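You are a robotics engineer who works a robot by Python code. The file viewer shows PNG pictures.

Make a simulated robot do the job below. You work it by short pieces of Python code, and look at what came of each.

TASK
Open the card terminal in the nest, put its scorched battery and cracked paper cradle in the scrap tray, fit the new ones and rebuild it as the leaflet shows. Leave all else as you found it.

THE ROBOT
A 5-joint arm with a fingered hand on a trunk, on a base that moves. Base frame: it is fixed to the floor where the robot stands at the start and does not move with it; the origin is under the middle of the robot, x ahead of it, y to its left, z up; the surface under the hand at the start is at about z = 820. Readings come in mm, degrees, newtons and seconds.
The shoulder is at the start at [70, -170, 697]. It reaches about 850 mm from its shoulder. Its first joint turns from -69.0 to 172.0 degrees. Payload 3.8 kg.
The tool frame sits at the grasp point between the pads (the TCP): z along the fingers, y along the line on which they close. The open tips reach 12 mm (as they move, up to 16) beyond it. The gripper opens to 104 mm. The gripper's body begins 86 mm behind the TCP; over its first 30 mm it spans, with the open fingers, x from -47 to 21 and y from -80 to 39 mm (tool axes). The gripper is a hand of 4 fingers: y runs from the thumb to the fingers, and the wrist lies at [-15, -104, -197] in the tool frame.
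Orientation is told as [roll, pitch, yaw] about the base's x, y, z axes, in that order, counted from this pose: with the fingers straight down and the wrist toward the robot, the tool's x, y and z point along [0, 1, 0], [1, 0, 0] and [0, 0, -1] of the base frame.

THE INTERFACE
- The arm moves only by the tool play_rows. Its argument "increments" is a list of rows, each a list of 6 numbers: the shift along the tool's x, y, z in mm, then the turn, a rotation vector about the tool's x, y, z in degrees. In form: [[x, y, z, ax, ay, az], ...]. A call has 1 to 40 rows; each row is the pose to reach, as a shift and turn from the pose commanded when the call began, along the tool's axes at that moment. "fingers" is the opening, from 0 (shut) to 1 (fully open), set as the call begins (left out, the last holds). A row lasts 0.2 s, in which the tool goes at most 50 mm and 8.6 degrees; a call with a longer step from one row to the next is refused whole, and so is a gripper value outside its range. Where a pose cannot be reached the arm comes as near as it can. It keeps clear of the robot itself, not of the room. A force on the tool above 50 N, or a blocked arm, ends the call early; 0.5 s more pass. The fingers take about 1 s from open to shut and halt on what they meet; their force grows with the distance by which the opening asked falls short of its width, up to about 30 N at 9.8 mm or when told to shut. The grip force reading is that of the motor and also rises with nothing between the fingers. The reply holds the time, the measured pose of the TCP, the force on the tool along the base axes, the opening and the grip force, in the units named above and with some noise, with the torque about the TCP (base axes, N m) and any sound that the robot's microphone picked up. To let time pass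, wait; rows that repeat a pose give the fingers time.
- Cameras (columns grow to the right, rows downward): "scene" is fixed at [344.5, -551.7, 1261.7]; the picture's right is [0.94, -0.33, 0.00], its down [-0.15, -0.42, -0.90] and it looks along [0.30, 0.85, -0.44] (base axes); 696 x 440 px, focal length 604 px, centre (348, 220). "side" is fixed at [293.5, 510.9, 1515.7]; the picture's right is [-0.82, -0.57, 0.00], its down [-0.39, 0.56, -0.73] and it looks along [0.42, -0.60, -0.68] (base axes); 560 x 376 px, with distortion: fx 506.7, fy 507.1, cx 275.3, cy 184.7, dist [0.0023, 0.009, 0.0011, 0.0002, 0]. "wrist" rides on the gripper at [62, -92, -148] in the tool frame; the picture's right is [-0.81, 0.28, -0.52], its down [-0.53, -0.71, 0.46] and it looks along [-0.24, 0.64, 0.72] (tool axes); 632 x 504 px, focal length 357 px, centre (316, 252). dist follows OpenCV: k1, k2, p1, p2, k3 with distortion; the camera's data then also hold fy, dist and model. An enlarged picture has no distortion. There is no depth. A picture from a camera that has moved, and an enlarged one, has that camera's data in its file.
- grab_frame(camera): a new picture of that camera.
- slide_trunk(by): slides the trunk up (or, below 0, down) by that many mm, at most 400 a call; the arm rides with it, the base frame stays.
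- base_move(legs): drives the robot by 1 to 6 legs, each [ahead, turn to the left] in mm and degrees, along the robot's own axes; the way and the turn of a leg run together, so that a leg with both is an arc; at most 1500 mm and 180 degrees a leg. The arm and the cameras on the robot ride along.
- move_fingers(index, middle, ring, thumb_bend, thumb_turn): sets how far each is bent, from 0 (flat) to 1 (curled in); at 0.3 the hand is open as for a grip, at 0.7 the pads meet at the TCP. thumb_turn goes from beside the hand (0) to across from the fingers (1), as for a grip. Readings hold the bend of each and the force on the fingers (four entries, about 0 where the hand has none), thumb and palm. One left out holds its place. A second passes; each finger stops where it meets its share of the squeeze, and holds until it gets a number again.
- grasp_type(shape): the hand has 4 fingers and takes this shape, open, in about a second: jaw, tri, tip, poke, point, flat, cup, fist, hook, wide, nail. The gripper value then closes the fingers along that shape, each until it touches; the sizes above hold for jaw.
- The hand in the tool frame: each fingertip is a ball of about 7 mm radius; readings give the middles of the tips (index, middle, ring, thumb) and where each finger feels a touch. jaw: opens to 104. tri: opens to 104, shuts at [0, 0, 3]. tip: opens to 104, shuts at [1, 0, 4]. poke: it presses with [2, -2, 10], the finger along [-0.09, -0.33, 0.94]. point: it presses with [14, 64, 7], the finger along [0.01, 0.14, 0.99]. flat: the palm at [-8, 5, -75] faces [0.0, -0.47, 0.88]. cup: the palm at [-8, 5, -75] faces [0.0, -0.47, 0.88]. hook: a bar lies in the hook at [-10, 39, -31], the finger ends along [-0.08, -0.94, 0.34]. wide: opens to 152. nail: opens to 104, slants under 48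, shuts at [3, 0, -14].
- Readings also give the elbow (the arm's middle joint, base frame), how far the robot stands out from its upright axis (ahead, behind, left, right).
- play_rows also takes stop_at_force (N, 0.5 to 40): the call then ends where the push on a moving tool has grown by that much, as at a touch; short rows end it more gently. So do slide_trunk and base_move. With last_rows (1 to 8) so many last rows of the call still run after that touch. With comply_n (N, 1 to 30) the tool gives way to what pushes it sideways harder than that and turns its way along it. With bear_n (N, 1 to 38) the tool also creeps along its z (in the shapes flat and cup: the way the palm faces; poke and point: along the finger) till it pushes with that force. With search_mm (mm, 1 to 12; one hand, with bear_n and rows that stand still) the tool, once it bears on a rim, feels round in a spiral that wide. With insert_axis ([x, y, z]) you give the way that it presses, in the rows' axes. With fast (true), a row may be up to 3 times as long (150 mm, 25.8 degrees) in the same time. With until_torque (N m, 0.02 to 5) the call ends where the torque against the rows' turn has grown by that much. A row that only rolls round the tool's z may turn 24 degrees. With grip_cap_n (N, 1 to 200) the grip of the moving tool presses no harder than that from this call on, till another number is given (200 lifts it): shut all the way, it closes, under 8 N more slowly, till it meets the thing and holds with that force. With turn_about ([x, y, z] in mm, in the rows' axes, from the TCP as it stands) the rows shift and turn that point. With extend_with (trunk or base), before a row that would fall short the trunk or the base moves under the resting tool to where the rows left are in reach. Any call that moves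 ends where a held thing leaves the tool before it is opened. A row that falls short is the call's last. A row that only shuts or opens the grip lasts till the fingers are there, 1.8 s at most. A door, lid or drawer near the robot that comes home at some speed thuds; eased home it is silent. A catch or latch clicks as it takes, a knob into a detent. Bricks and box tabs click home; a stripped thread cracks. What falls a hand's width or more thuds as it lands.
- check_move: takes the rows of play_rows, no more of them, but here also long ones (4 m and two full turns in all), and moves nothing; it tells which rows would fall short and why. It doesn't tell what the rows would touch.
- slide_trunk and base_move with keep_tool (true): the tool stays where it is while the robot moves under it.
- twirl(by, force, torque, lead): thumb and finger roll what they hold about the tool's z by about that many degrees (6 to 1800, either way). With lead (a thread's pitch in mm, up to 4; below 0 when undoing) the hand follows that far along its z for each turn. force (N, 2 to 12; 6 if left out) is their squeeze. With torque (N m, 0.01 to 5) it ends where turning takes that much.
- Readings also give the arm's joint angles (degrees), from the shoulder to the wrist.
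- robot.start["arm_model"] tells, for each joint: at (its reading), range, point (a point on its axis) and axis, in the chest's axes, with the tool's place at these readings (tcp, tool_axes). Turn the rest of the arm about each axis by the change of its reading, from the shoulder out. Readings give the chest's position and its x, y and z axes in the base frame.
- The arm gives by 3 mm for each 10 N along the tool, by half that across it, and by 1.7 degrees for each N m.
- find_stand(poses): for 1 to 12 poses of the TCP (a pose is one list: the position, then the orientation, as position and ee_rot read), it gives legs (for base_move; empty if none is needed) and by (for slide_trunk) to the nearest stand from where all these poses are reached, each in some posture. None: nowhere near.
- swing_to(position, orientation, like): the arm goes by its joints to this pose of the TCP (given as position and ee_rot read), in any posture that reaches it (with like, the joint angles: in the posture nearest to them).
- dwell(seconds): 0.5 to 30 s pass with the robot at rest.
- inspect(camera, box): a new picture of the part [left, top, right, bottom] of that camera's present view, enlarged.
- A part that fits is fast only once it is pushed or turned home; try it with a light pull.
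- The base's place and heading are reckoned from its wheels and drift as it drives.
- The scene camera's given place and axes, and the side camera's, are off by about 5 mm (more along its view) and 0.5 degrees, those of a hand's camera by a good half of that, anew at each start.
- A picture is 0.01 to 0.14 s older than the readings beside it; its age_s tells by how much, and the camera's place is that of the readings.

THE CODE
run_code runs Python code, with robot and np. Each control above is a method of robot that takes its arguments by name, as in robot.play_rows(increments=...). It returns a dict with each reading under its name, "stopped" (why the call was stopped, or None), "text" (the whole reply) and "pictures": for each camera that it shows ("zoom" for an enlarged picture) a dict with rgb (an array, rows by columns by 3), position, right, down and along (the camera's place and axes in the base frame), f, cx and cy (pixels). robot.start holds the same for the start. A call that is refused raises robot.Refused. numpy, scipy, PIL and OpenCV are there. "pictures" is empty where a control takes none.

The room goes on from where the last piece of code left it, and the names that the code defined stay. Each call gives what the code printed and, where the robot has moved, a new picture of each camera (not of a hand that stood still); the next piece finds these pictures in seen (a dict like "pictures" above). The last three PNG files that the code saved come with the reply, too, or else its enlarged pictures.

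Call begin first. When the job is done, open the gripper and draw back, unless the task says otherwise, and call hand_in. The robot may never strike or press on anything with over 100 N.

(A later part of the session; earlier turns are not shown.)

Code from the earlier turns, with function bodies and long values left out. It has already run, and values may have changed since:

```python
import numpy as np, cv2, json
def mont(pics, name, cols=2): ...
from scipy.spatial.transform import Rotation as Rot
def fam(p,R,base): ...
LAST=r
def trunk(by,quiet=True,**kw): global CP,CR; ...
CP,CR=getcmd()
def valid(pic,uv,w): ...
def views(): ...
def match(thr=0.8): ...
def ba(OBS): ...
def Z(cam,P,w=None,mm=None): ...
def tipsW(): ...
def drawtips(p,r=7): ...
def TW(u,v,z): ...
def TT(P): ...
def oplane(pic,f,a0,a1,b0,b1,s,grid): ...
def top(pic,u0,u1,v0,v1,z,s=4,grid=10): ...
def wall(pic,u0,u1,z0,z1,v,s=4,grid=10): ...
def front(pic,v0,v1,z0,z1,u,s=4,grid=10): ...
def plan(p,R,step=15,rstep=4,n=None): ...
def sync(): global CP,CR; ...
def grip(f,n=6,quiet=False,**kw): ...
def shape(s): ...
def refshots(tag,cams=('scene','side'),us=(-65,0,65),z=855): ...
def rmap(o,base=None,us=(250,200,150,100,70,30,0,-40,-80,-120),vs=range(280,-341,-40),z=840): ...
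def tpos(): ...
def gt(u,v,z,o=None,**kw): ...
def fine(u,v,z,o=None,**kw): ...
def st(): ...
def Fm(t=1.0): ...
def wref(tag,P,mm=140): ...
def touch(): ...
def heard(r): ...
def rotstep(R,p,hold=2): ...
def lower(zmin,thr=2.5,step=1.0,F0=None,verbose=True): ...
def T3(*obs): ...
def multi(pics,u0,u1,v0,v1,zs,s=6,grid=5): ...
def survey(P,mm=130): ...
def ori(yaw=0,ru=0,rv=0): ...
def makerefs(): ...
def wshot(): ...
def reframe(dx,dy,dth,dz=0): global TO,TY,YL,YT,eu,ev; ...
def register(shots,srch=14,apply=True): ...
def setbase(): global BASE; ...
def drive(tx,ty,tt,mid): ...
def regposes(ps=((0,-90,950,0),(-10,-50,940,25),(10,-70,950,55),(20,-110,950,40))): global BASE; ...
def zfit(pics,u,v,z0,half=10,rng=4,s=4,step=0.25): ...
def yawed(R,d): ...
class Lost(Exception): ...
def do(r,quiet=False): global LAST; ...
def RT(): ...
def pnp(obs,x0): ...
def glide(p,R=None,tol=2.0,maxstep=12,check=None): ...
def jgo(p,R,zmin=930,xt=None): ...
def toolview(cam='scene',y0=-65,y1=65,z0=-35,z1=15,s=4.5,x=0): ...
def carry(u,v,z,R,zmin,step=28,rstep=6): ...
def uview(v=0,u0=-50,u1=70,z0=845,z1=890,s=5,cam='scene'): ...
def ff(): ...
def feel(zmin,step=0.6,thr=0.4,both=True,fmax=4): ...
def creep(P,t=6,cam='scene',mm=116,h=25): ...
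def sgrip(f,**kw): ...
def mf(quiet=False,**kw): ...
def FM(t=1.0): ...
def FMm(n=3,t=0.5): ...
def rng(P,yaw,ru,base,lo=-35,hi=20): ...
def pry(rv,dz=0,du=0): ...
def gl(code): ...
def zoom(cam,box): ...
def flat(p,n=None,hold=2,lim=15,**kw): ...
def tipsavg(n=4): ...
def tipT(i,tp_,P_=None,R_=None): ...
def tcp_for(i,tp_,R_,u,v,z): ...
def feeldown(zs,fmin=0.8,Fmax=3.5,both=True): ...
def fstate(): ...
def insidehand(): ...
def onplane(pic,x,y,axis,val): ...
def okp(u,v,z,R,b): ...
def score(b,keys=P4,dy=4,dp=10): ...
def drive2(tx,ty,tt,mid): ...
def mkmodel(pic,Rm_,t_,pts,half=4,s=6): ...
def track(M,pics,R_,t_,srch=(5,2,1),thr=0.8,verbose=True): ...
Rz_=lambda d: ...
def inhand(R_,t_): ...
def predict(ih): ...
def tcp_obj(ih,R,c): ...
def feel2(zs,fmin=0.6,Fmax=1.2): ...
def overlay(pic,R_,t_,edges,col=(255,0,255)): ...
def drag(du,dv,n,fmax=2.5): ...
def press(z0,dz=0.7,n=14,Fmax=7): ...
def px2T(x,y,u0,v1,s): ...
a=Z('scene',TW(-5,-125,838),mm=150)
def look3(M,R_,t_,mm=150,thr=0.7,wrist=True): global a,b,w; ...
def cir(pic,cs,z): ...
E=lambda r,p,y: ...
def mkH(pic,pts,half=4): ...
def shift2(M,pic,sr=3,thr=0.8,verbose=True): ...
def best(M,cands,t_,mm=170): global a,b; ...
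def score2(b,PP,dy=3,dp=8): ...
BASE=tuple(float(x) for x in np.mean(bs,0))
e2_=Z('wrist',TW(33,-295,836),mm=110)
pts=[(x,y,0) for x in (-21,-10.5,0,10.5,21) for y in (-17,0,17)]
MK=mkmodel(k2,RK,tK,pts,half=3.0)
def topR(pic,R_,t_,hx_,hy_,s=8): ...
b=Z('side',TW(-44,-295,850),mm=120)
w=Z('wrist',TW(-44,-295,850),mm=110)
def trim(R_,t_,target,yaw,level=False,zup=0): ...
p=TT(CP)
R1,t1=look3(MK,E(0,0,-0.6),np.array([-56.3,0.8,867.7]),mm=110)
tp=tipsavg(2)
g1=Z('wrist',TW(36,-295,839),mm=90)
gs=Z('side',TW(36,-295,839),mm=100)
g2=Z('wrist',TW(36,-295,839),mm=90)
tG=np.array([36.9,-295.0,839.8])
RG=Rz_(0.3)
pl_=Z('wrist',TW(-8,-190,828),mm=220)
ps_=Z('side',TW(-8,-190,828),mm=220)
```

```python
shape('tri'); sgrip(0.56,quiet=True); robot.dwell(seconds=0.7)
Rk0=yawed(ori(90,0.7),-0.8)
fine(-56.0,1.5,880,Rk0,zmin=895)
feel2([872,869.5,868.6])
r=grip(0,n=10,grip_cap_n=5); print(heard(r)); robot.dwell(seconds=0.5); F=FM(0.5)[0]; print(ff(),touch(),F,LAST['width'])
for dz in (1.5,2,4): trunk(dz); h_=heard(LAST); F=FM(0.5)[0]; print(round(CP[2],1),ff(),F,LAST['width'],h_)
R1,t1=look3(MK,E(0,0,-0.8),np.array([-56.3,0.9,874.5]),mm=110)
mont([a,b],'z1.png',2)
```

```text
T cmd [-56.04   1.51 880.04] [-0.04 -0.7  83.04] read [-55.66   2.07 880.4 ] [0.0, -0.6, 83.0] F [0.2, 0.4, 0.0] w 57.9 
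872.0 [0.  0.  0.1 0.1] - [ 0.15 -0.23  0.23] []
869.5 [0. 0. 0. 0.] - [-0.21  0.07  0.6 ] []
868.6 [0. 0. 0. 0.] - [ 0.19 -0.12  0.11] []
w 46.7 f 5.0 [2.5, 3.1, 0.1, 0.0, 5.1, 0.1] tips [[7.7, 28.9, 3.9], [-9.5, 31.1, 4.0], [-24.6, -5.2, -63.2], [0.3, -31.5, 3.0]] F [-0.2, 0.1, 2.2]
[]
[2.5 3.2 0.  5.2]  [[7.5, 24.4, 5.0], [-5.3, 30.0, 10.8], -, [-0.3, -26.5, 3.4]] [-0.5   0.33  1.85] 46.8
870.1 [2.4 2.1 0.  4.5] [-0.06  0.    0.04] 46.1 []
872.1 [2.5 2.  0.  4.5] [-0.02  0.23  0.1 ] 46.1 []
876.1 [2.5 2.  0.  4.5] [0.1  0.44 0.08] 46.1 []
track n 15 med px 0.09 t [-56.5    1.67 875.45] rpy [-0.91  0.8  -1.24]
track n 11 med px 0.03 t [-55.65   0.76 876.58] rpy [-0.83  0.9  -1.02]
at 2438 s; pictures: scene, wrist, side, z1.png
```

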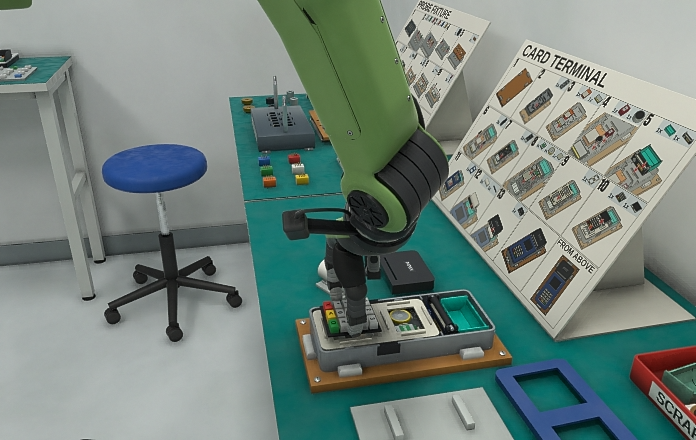

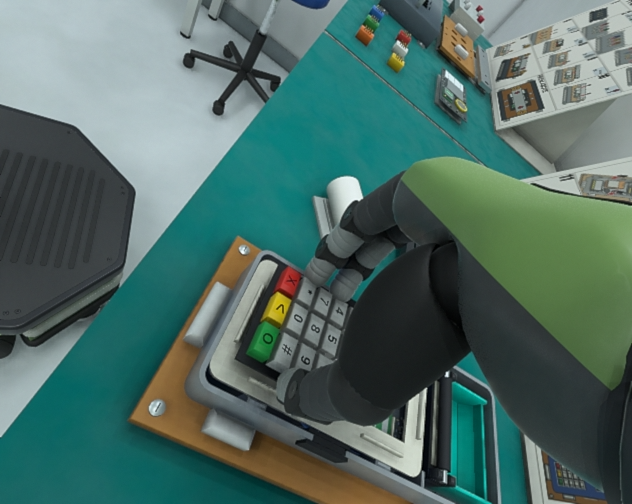

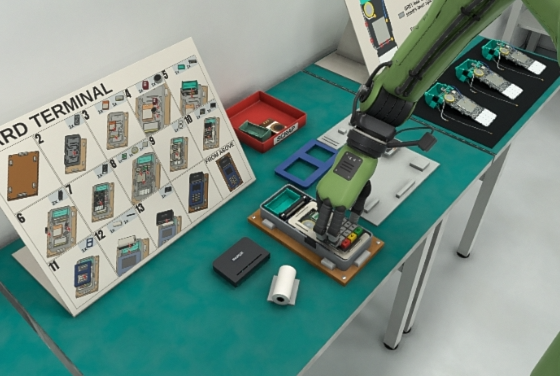

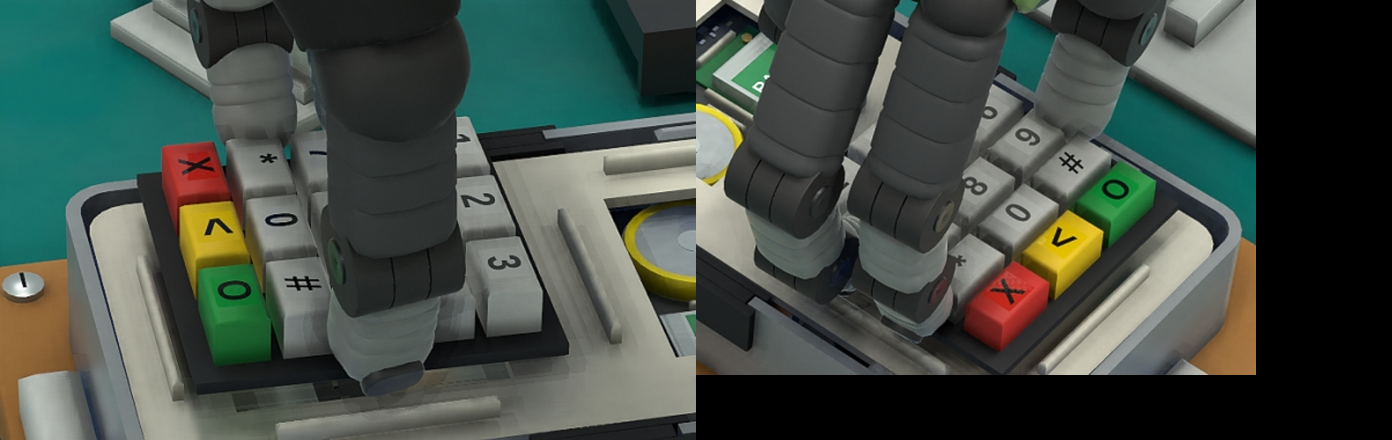

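```python
trunk(6); Rkq=yawed(ori(90,0.7),-22)
carry(-6,-190,846,Rkq,880,step=16,rstep=3); sync(); st(); print(ff())
feeldown([841,839,838,837.2,836.4,835.6,834.8],fmin=9,Fmax=0.8)
b=Z('side',TW(-6,-190,832),mm=130); mont([b],'z1.png',1)
```

```text
carried in 5.8 s  [[9.8, 22.9, 4.1], [-8.8, 24.0, 4.2], -, [0.6, -26.8, 2.5]] 44.2
T cmd [  -7.12 -190.51  846.21] [-0.05 -0.63 61.8 ] read [  -6.89 -190.51  845.9 ] [0.2, -0.7, 61.8] F [0.1, 0.0, -1.1] w 44.2 
[2.3 2.2 0.  4.4]
841.0 [2.3 2.1 0.1 4.5]  [[8.8, 23.5, 4.1], [-8.7, 24.5, 3.6], -, [0.7, -26.2, 2.6]] [-0.21  0.22 -0.3 ] []
839.0 [2.2 2.2 0.  4.5]  [[9.1, 24.1, 4.5], [-9.8, 24.3, 3.5], -, [1.0, -26.5, 4.8]] [-0.26  0.57  0.12] []
838.0 [2.3 2.6 0.  4.5]  [[9.3, 23.9, 4.1], [-8.1, 23.5, 4.3], -, [0.6, -26.3, 3.0]] [0.03 0.3  1.26] []
at 2448 s; pictures: scene, wrist, side, z1.png
```

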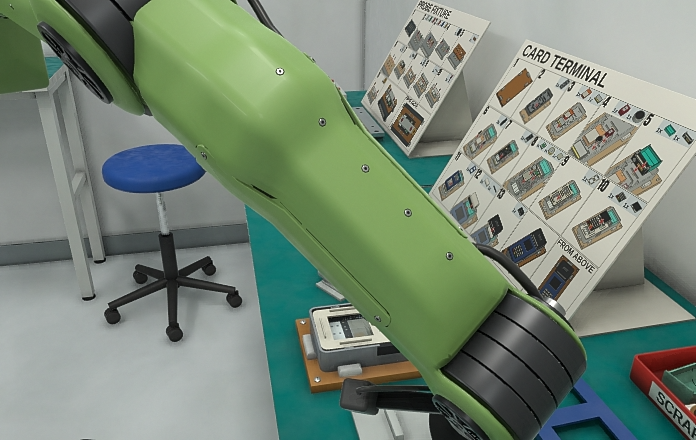

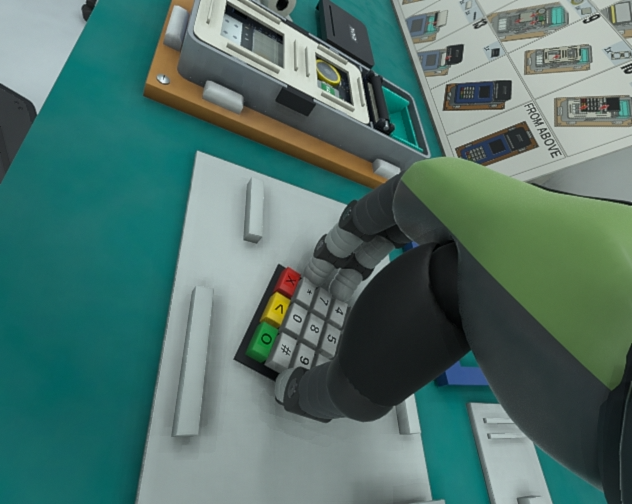

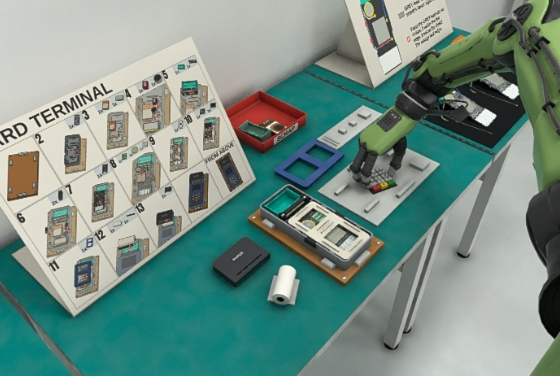

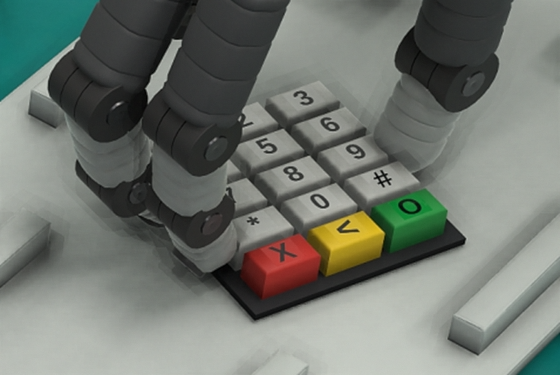

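```python
feeldown([837.5],fmin=9,Fmax=0.8); KP2=TT(CP).copy()
r=sgrip(0.56); robot.dwell(seconds=0.4)
for dz in (4,10): trunk(dz); print(round(CP[2],1),ff(),FM(0.5)[0],heard(LAST))
trunk(35)
do(robot.play_rows(increments=[[0]*6],grip_cap_n=200),True)
shape('nail'); sgrip(0.62,quiet=True); sgrip(0.45,quiet=True); robot.dwell(seconds=1); tp=tipsavg(2); print(tp.round(1),LAST['width'])
pts=[(-21,6,0),(-21,0,0),(-21,-6,0),(-18,26,0),(-18,-26,0),(21.5,26.5,0),(21.5,-26.5,0),(-22,27,0),(-22,-27,0)]
MG=mkmodel(g1,RG,np.array([36.8,-294.9,840.0]),pts,half=3.0); tG=np.array([36.8,-294.9,840.0])
Rg=yawed(ori(0,0,-0.8),0.3)
fine(36.9,-296.0,845,Rg,zmin=880)
w=Z('wrist',TW(*tG),mm=100)
try: track(MG,[w],RG,tG,thr=0.7); track(MG,[e2_],RG,tG,thr=0.7)
except Exception as e: print(e)
feel2([836,832])
b=Z('side',TW(36,-295,840),mm=100); w=Z('wrist',TW(*tG),mm=100)
mont([b,w,topR(g1,RG,tG,30,32,6)],'z1.png',2)
```

```text
837.5 [2.4 2.6 0.  4.6]  [[8.8, 23.3, 4.4], [-7.5, 24.1, 4.4], -, [1.3, -25.7, 3.1]] [ 0.05 -0.14  1.99] []
w 59.0 f 0.1 [0.0, 0.1, 0.0, 0.1, 0.0, 0.1] tips [[7.8, 36.7, 4.2], [-8.3, 36.2, 4.1], [-25.5, -6.4, -55.8], [0.2, -36.4, 2.8]] F [0.5, 0.5, 0.0]
Traceback (most recent call last):
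  File "code289", line 2, in <module>
    r=sgrip(0.56); robot.dwell(seconds=0.4)
                   ~~~~~~~~~~~^^^^^^^^^^^^^
Refused: 0.4 is not a number from 0.5 to 30
at 2451 s; pictures: scene, wrist, side
```

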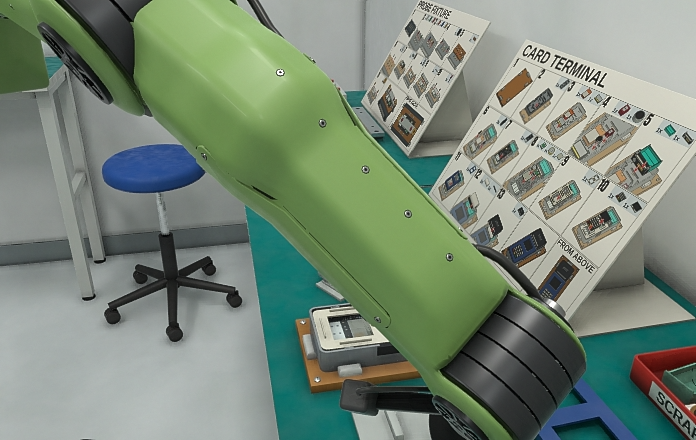

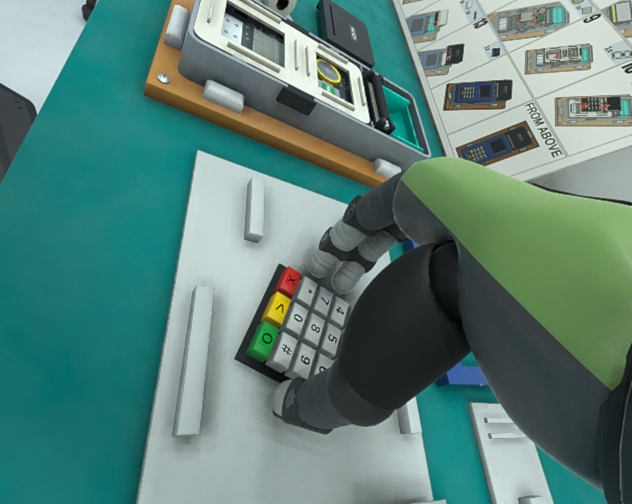

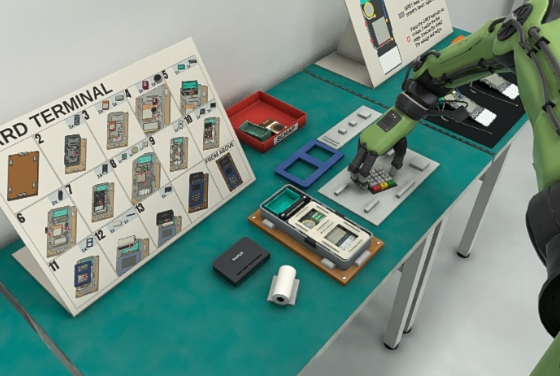

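```python
for dz in (4,10): trunk(dz); print(round(CP[2],1),ff(),FM(0.5)[0],heard(LAST))
trunk(35)
do(robot.play_rows(increments=[[0]*6],grip_cap_n=200),True)
shape('nail'); sgrip(0.62,quiet=True); sgrip(0.45,quiet=True); robot.dwell(seconds=1); tp=tipsavg(2); print(tp.round(1),LAST['width'])
pts=[(-21,6,0),(-21,0,0),(-21,-6,0),(-18,26,0),(-18,-26,0),(21.5,26.5,0),(21.5,-26.5,0),(-22,27,0),(-22,-27,0)]
MG=mkmodel(g1,RG,np.array([36.8,-294.9,840.0]),pts,half=3.0); tG=np.array([36.8,-294.9,840.0])
Rg=yawed(ori(0,0,-0.8),0.3)
fine(36.9,-296.0,845,Rg,zmin=880)
w=Z('wrist',TW(*tG),mm=100)
try: track(MG,[w],RG,tG,thr=0.7); track(MG,[e2_],RG,tG,thr=0.7)
except Exception as e: print(e)
feel2([836,832])
b=Z('side',TW(36,-295,840),mm=100); w=Z('wrist',TW(*tG),mm=100)
mont([b,w,topR(g1,RG,tG,30,32,6)],'z1.png',2)
```

```text
841.5 [0.1 0.  0.  0. ] [-0.19 -0.18 -0.14] []
851.5 [0.  0.1 0.  0. ] [-0.3  -0.01  0.11] []
[[  0.5  29.8 -14.1]
 [ -8.7  -3.7 -47.4]
 [-24.6  -7.4 -55.1]
 [  0.5 -31.2 -14.4]] 46.0
T cmd [  36.94 -295.72  844.94] [-0.02 -0.81 -5.86] read [  37.3  -295.17  845.1 ] [-0.1, -0.8, -5.7] F [-0.5, 0.6, 0.0] w 46.0 
track n 1 med px 0.0 t [  19.2  -275.35  897.79] rpy [-51.37  20.16  -4.05]
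track n 9 med px 0.3 t [  37.14 -295.44  839.73] rpy [-0.04 -0.21  0.37]
836.0 [0.  0.1 0.  0. ] - [-0.05 -0.1  -0.07] []
832.0 [0.  0.  0.  0.1] - [-0.1  -0.18  0.19] []
at 2473 s; pictures: scene, wrist, side, z1.png
```

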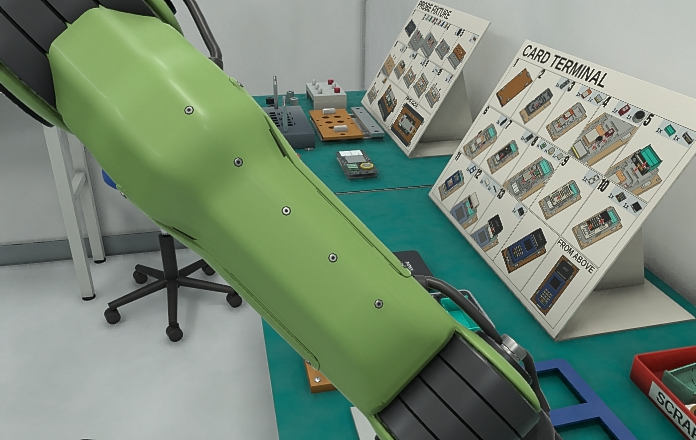

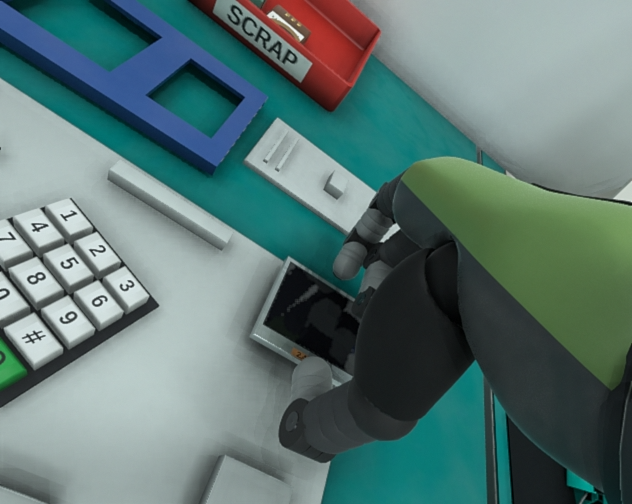

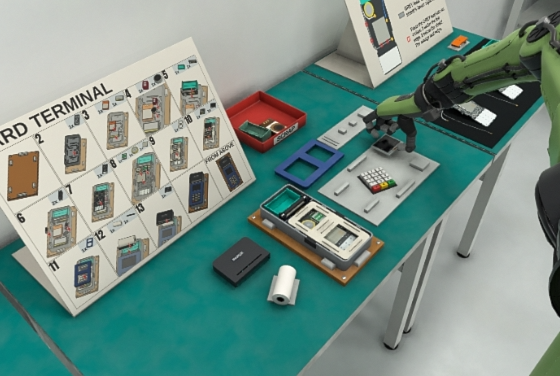

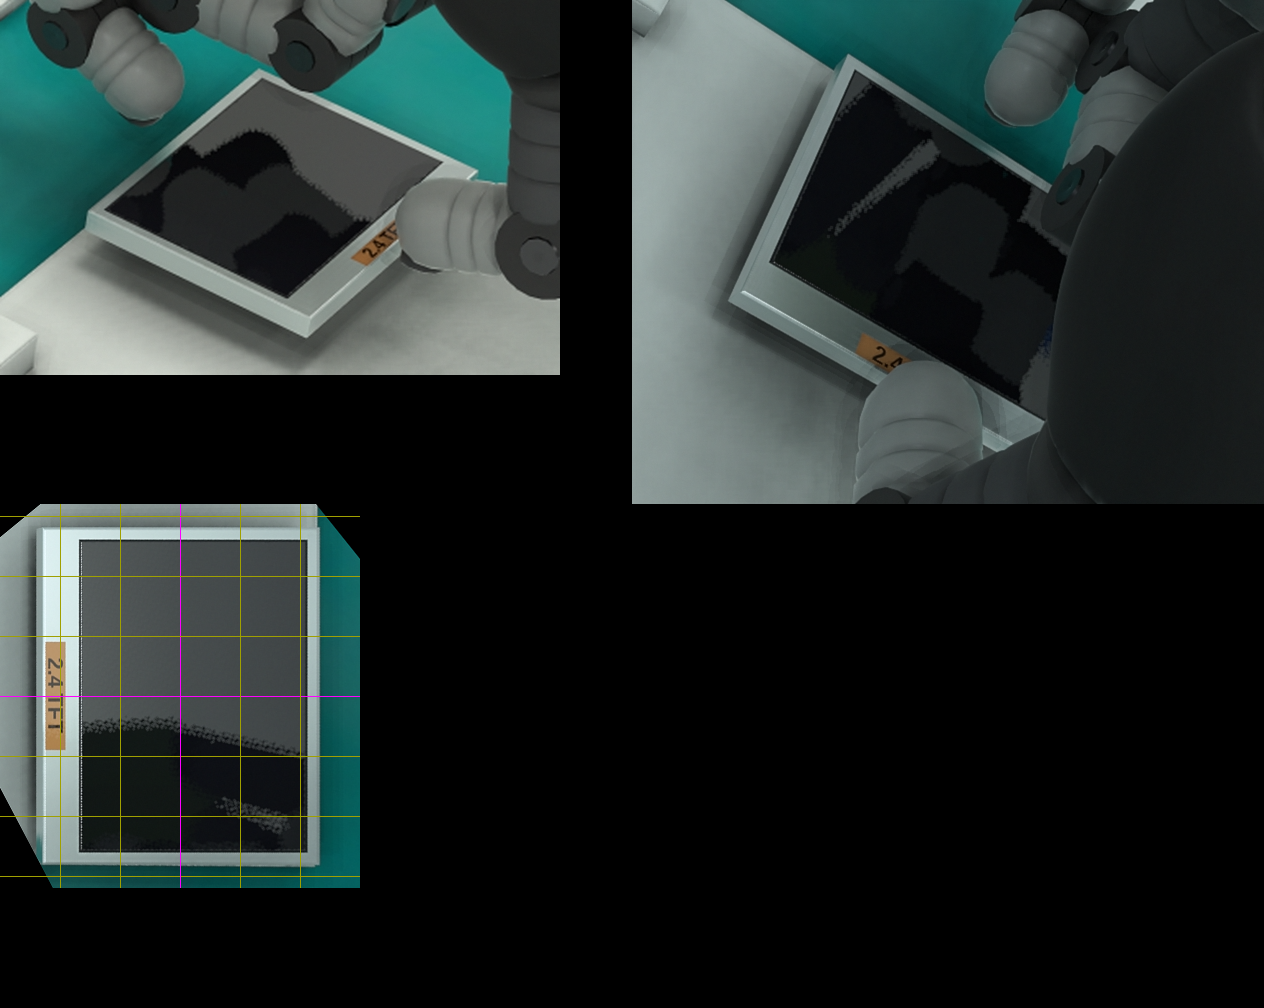

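```python
feel2([830,828.6])
r=grip(0,n=10,grip_cap_n=5); print(heard(r)); robot.dwell(seconds=0.6); F=FM(0.5)[0]; print(ff(),touch(),F,LAST['width'])
for dz in (1.5,2,3): trunk(dz); h_=heard(LAST); F=FM(0.5)[0]; print(round(CP[2],1),ff(),touch(),F,LAST['width'],h_)
b=Z('side',TW(36,-295,845),mm=100); w=Z('wrist',TW(36,-292,845),mm=100)
mont([b,w],'z1.png',2)
```

```text
830.0 [0.  0.1 0.1 0. ] - [-0.03 -0.16  0.09] []
828.6 [0.1 0.  0.  0.1] - [-0.06  0.07 -0.21] []
w 40.3 f 4.4 [4.8, 0.0, 0.1, 0.1, 4.8, 0.0] tips [[1.9, 26.7, -13.9], [-8.4, -2.8, -57.4], [-25.7, -5.1, -63.6], [0.6, -28.1, -14.5]] F [1.1, 0.0, 1.1]
[]
[4.9 0.  0.  4.7]  [[-2.2, 22.7, -8.2], -, -, [-1.5, -22.7, -7.2]] [-0.02 -0.33  0.17] 40.3
830.1 [4.6 0.  0.  4.7]  [[-2.6, 23.0, -7.8], -, -, [-2.1, -23.2, -6.7]] [ 0.27  0.12 -0.22] 40.3 []
832.1 [4.7 0.  0.  4.7]  [[-2.9, 22.1, -7.5], -, -, [-2.3, -23.4, -7.3]] [ 0.32 -0.15  0.29] 40.5 []
835.1 [4.8 0.1 0.  4.7]  [[-2.2, 24.0, -8.1], -, -, [-2.6, -22.3, -6.8]] [ 0.24  0.19 -0.1 ] 40.5 []
at 2482 s; pictures: scene, wrist, side, z1.png
```

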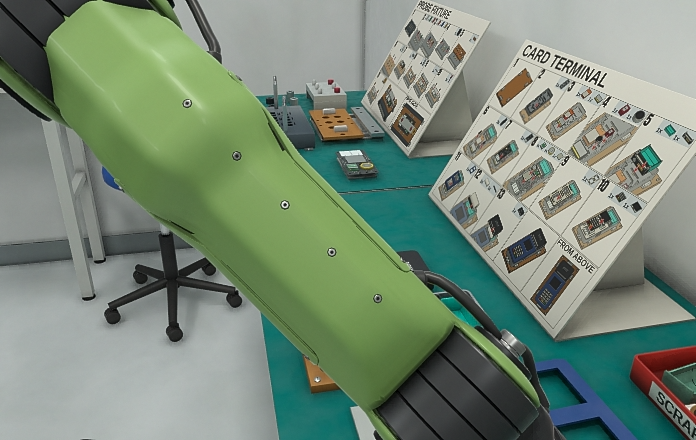

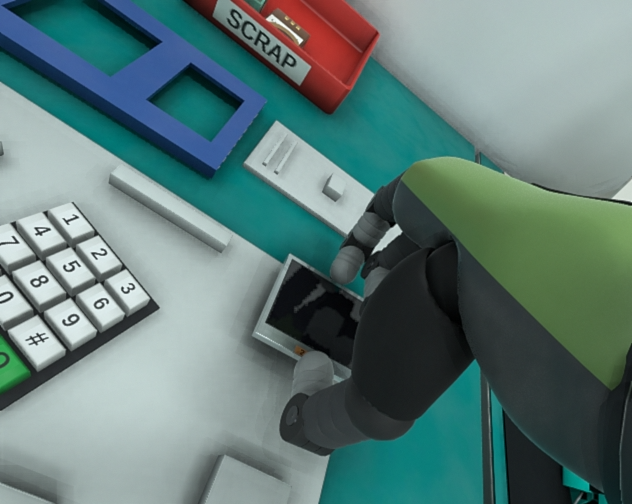

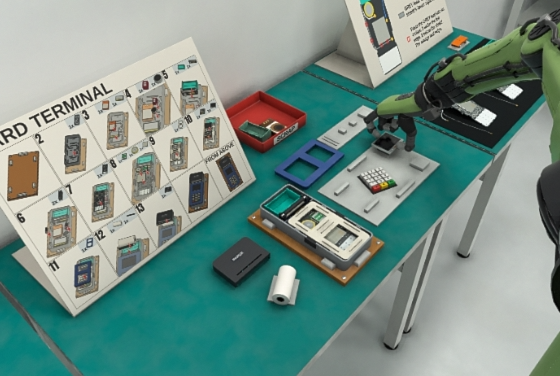

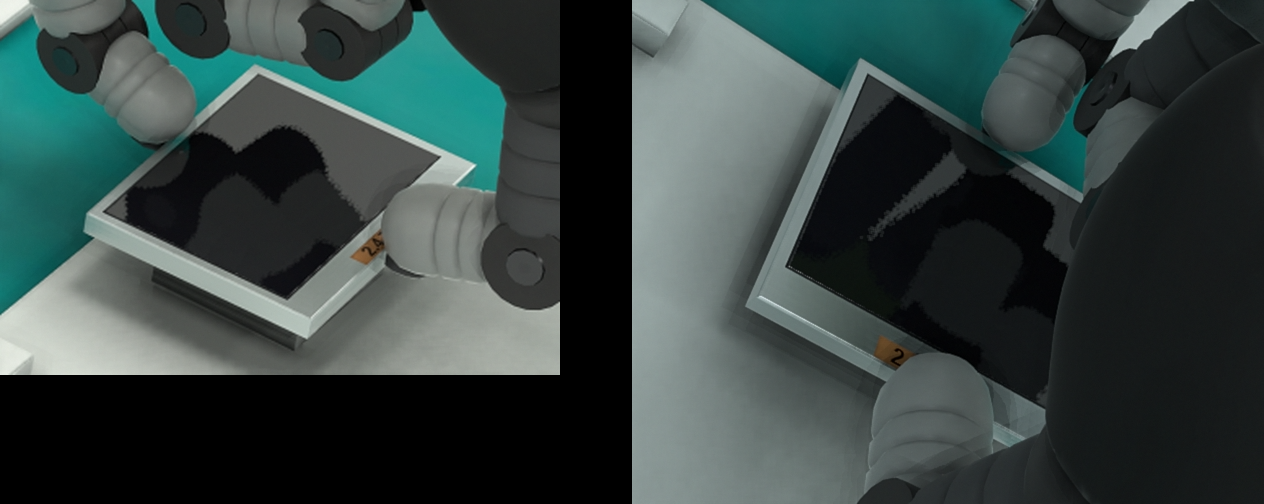

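```python
trunk(12); trunk(22); print(ff(),LAST['width'])
ps_=Z('side',TW(8,0,858),mm=100)
mont([top(ps_,-25,42,-36,36,857.2,s=9,grid=5),top(ps_,-25,42,-36,36,859.7,s=9,grid=5)],'z1.png',2)
```

```text
[4.1 0.  0.  3.9] 40.5
at 2484 s; pictures: scene, wrist, side, z1.png
```

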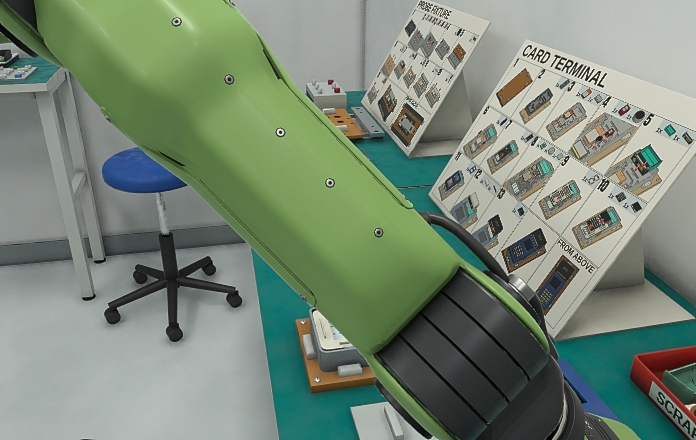

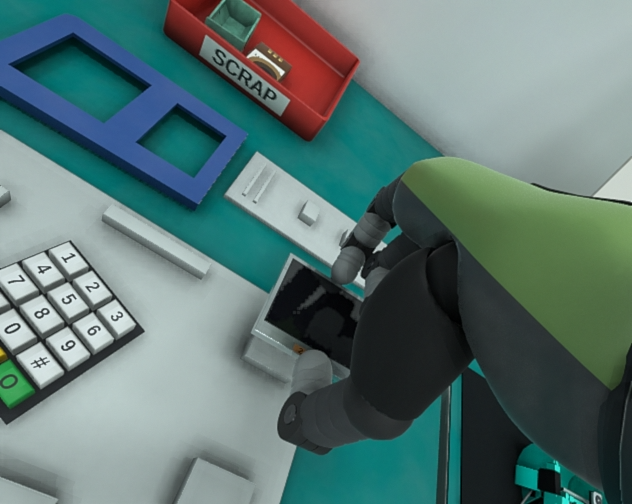

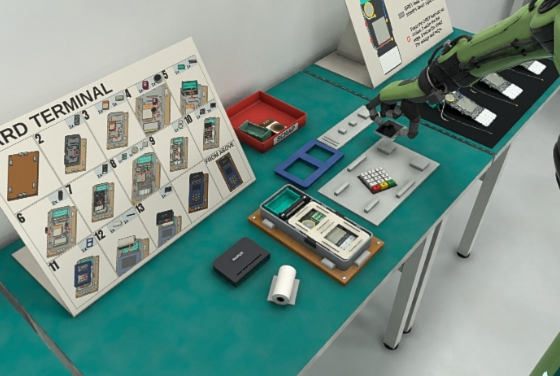

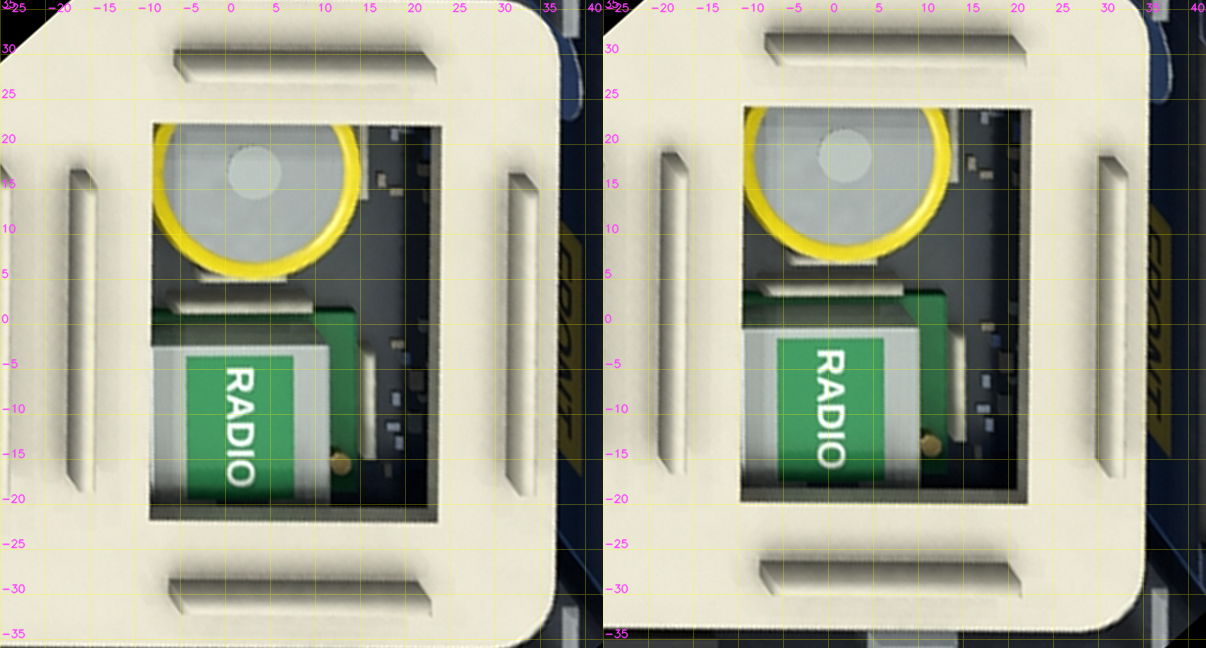

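```python
GS=np.array([7.7,0.2,861.2])
IHG=inhand(RG,np.array([36.5,-295.2,TT(CP)[2]+11.2]))
Rgs=yawed(CR,-0.9); Pg=tcp_obj(IHG,Rgs,GS); print(Pg)
carry(Pg[0],Pg[1],862,Rgs,868,step=16,rstep=3); sync(); st(); print(ff())
R_,t_=predict(IHG); print(t_)
a=Z('scene',TW(*t_),mm=90); b=Z('side',TW(*t_),mm=90)
GE=[((-23,28,0),(23,28,0)),((-23,-28,0),(23,-28,0)),((-23,28,0),(-23,-28,0)),((23,28,0),(23,-28,0))]
try: R1,t1=track(MG,[a,b],R_,t_,thr=0.65)
except Exception as e: print(e); R1,t1=R_,t_
mont([overlay(a,R1,t1,GE),overlay(b,R1,t1,GE)],'z1.png',2)
```

```text
[  8.13  -0.33 850.  ]
carried in 8.0 s  [[-2.2, 23.1, -6.5], -, -, [-2.2, -22.7, -7.0]] 40.5
T cmd [  8.15  -0.18 862.38] [-0.02 -0.83 -6.78] read [  9.17   0.62 861.6 ] [0.0, -0.7, -6.8] F [0.7, 0.2, -0.1] w 40.5 
[3.9 0.1 0.  4. ]
[  7.71   0.35 873.58]
track n 9 med px 0.72 t [  7.85   2.11 871.74] rpy [-3.96  0.21 -0.64]
at 2492 s; pictures: scene, wrist, side, z1.png
```

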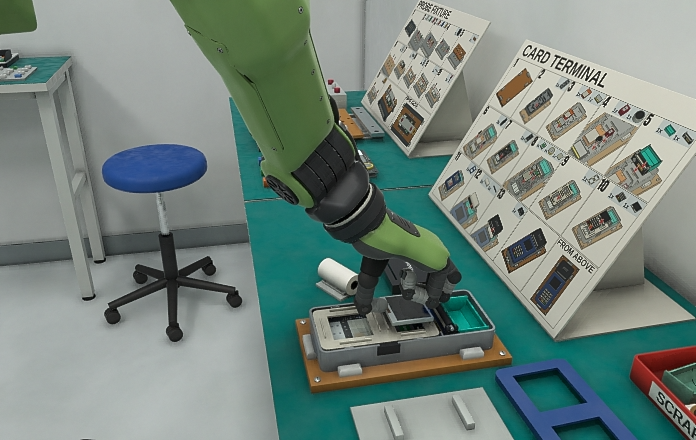

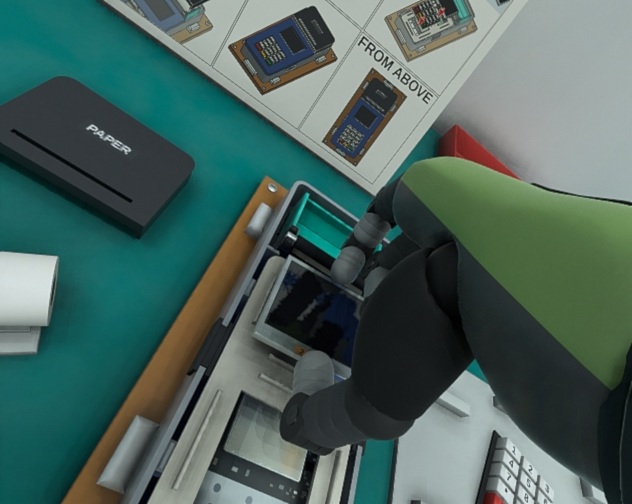

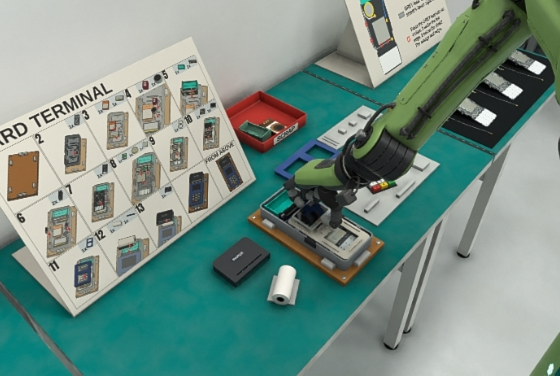

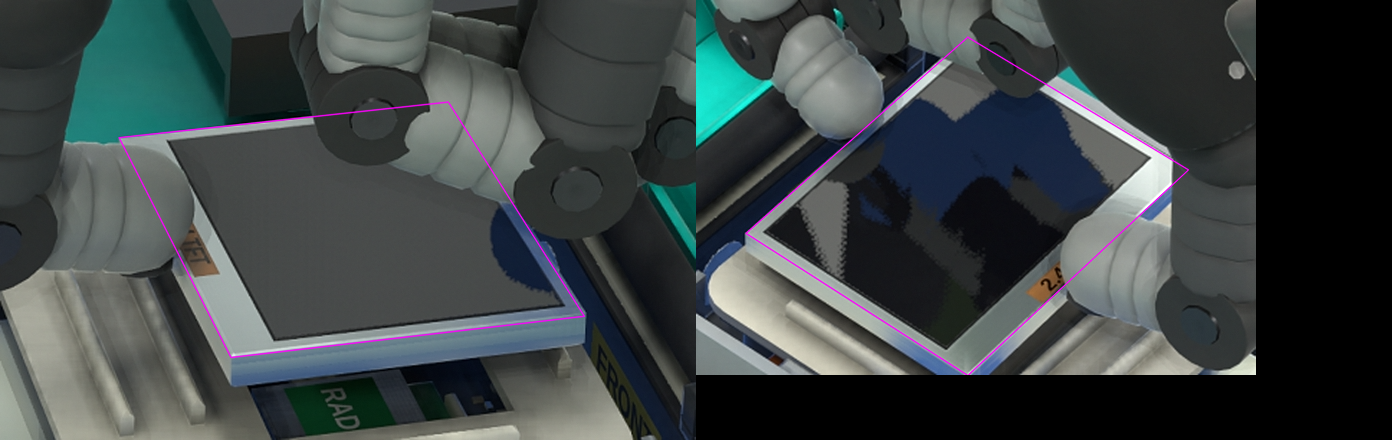

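```python
IHG=trim(R1,t1,GS,-0.6,level=True); sync(); st()
feeldown([859,856.5],fmin=9,Fmax=0.8)
R_,t_=predict(IHG)
def lookG(R_,t_):
    global a,b
    a=Z('scene',TW(*t_),mm=90); b=Z('side',TW(*t_),mm=90)
    return track(MG,[a,b],R_,t_,thr=0.65)
R1,t1=lookG(R_,t_)
mont([overlay(a,R1,t1,GE),overlay(b,R1,t1,GE)],'z1.png',2)
```

```text
trim [-0.1  -1.25 -0.13] 0.04
T cmd [  8.08  -1.53 862.32] [ 3.95 -1.03 -6.79] read [  8.17  -0.39 862.4 ] [4.0, -1.0, -6.8] F [0.5, -0.1, 0.1] w 40.5 
859.0 [3.9 0.  0.  3.9]  [[-3.2, 23.0, -7.3], -, -, [-1.8, -23.4, -6.6]] [-0.11  0.2  -0.16] []
856.5 [3.8 0.  0.  3.8]  [[-3.4, 23.0, -7.1], -, -, [-2.4, -23.0, -6.6]] [-0.34 -0.04 -0.05] []
track n 10 med px 1.06 t [  7.66   0.11 866.52] rpy [-0.95 -0.72 -0.51]
at 2496 s; pictures: scene, wrist, side, z1.png
```

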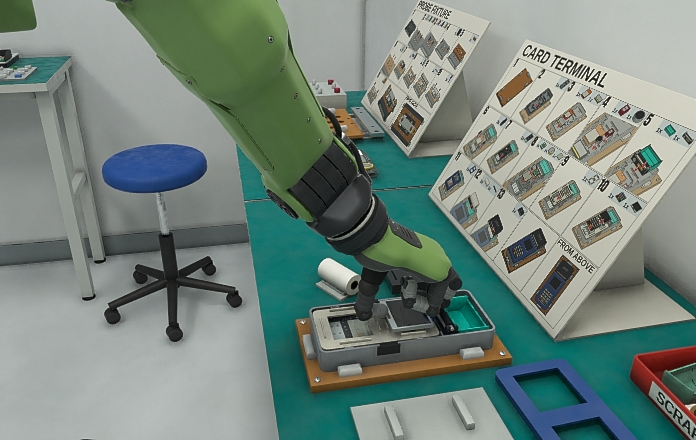

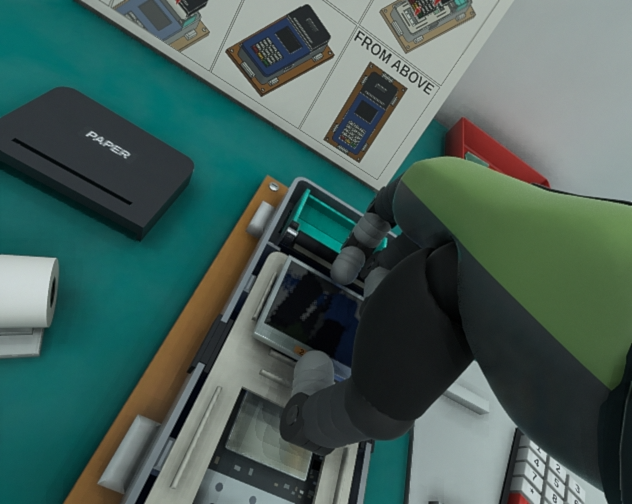

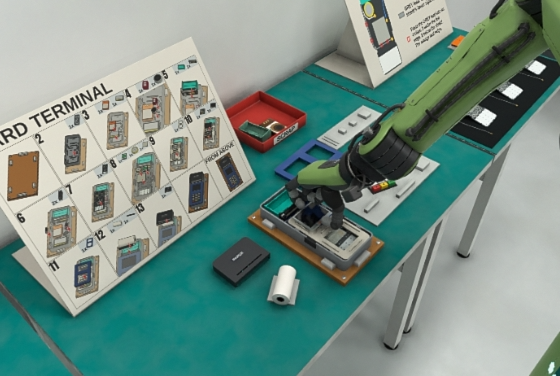

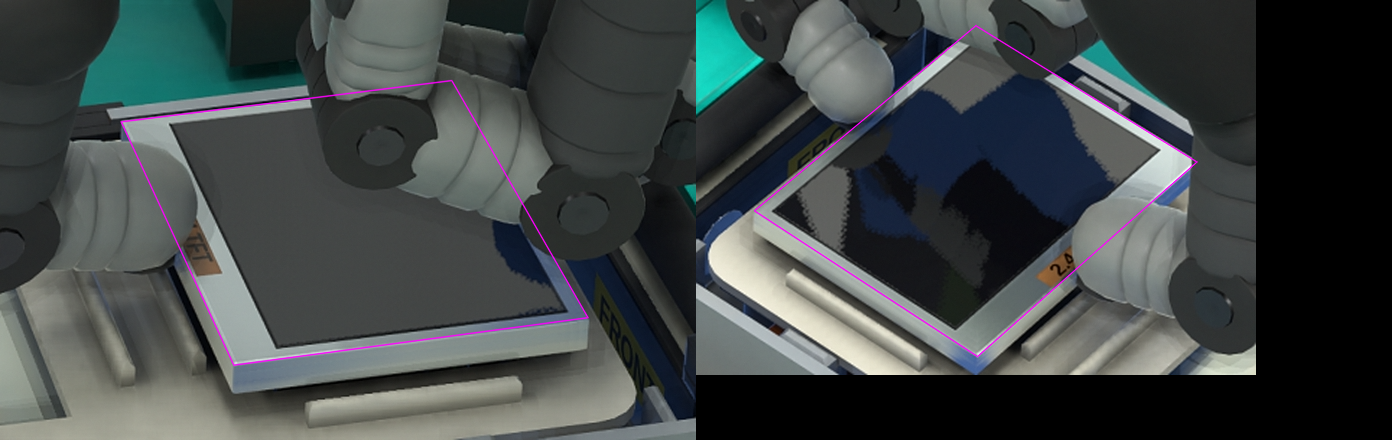

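```python
for z_ in (854.5,853.3,852.4,851.6,850.9,850.3):
    trunk(z_-CP[2]); h_=heard(LAST); F=FM(0.5)[0]; h_+=heard(LAST); print(round(CP[2],1),ff(),touch(),F,h_)
    R1,t1=lookG(R1,np.r_[t1[:2],max(861.2,z_+10)])
    if F[2]>1.8 or h_: break
mont([overlay(a,R1,t1,GE),overlay(b,R1,t1,GE)],'z1.png',2)
```

```text
854.5 [3.9 0.  0.1 3.9]  [[-2.8, 22.8, -6.8], -, -, [-2.8, -23.2, -7.1]] [-0.05 -0.31 -0.41] []
track n 8 med px 0.64 t [  7.62  -0.78 865.39] rpy [-0.6   0.12 -0.9 ]
853.3 [3.9 0.1 0.  3.9]  [[-2.7, 23.1, -7.1], -, -, [-2.4, -22.8, -6.4]] [-0.11  0.03 -0.23] []
track n 7 med px 1.52 t [  8.06   0.22 864.53] rpy [-0.64 -3.19 -0.42]
852.4 [4.8 0.1 0.1 4.1]  [[-2.4, 23.5, -7.2], -, -, [-3.2, -23.2, -7.1]] [0.53 0.32 0.94] []
track n 3 med px 0.92 t [  0.48  -2.05 878.06] rpy [ -2.06 -47.99   1.45]
851.6 [5.8 0.  0.1 6.5]  [[-2.3, 22.8, -7.2], -, -, [-3.0, -22.8, -7.3]] [-0.66 -0.29  1.36] []
track n 1 med px 0.0 t [  0.94  -1.98 862.22] rpy [ 10.58 -54.33 -17.89]
850.9 [7.5 0.  0.1 9. ]  [[-2.3, 22.4, -7.1], -, -, [-3.0, -22.8, -6.6]] [-1.   -0.44  4.99] []
track n 2 med px 0.0 t [  0.99  -1.97 861.28] rpy [  9.71 -54.72 -17.  ]
at 2501 s; pictures: scene, wrist, side, z1.png
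```

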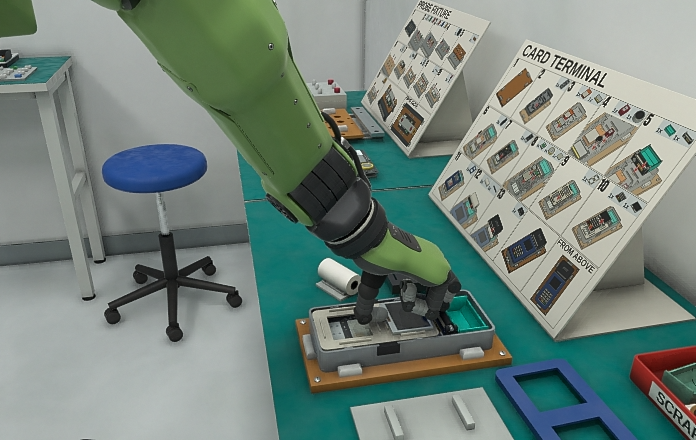

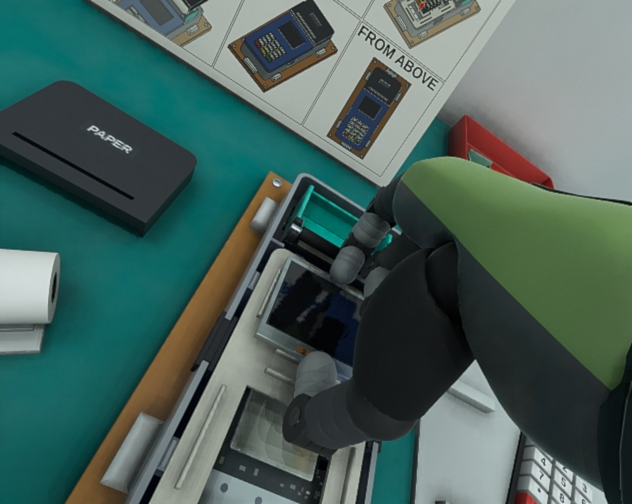

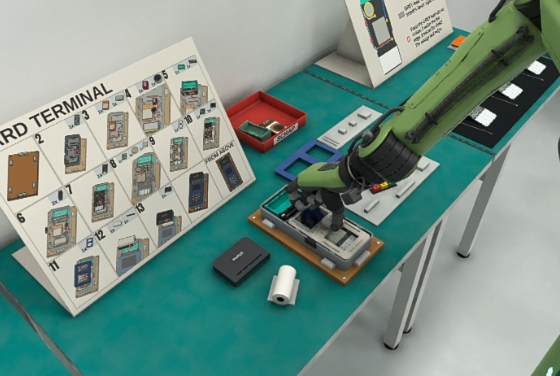

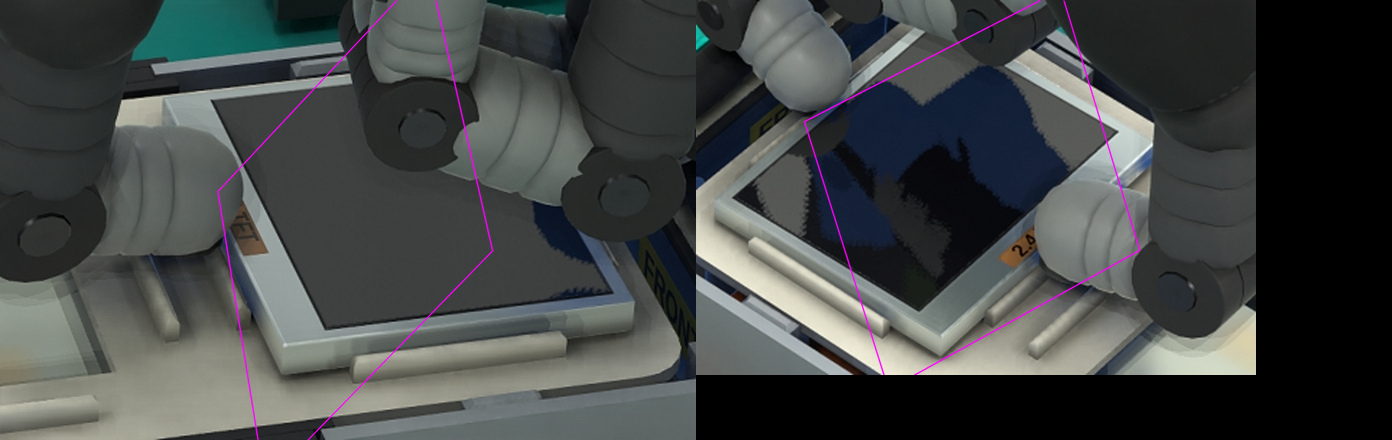

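```python
o=[(a,(-23,-28,0),281,346),(a,(23,-28,0),634,301),(a,(-23,28,0),163,97),(a,(-16.7,26,0),211,100),(a,(-16.7,-26,0),326,329),(a,(21.3,-26,0),612,293),(b,(23,28,0),18,203),(b,(-23,28,0),243,335),(b,(21.3,26,0),37,203),(b,(-16.7,26,0),226,311),(b,(-16.7,-26,0),422,131)]
R1,t1=pnp(o,np.array([7.7,0,862,0,0,0.])); print(t1.round(2),Rot.from_matrix(R1).as_euler('xyz',degrees=True).round(2))
```

```text
pnp rms px 1.77
[  7.21   0.35 862.43] [-0.36  1.16  0.71]
at 2501 s; pictures: none, as the robot has not moved
```

```python
trunk(1.0); print(ff(),FM(0.5)[0])
r=sgrip(0.44); print(heard(LAST)); robot.dwell(seconds=0.5); print(ff(),touch(),FM(0.5)[0])
for dz in (3,10): trunk(dz); print(round(CP[2],1),ff(),FM(0.5)[0],heard(LAST))
trunk(40)
do(robot.play_rows(increments=[[0]*6],grip_cap_n=200),True)
shape('tri'); sgrip(0.58,quiet=True)
fine(0,-70,915,ori(35),zmin=900)
R1,t1=lookG(E(0,0,-0.6),GS); w=Z('wrist',TW(*GS),mm=100)
try: track(MG,[w],R1,t1,thr=0.65)
except Exception as e: print(e)
mont([overlay(a,E(0,0,-0.6),GS,GE),overlay(b,E(0,0,-0.6),GS,GE),w],'z1.png',2)
```

```text
[5.7 0.1 0.  6.6] [-0.02 -0.49  1.47]
w 45.3 f 0.0 [0.1, 0.1, 0.1, 0.0, 4.3, 0.1] tips [[1.3, 30.1, -13.1], [-8.4, -2.8, -57.4], [-25.7, -5.1, -63.6], [1.3, -30.3, -15.3]] F [1.8, -0.7, 4.1]
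[]
[0.1 0.1 0.1 4.3]  [-, -, -, [-3.2, -24.9, -6.6]] [ 1.41 -1.47  5.01]
854.9 [0.  0.  0.  0.1] [ 0.34 -0.1  -0.3 ] []
864.9 [0.  0.  0.1 0. ] [ 0.12 -0.16 -0.14] []
T cmd [ -0.08 -69.92 914.77] [-0.02 -0.02 28.85] read [ -0.3 -70.  915.4] [0.0, 0.2, 28.7] F [0.8, 0.5, 0.4] w 58.0 
track n 6 med px 0.2 t [  7.2   -0.05 862.03] rpy [-0.48  0.4  -0.3 ]
track n 7 med px 0.26 t [  8.05   0.06 862.85] rpy [ 0.32 -0.46 -0.57]
at 2517 s; pictures: scene, wrist, side, z1.png
```

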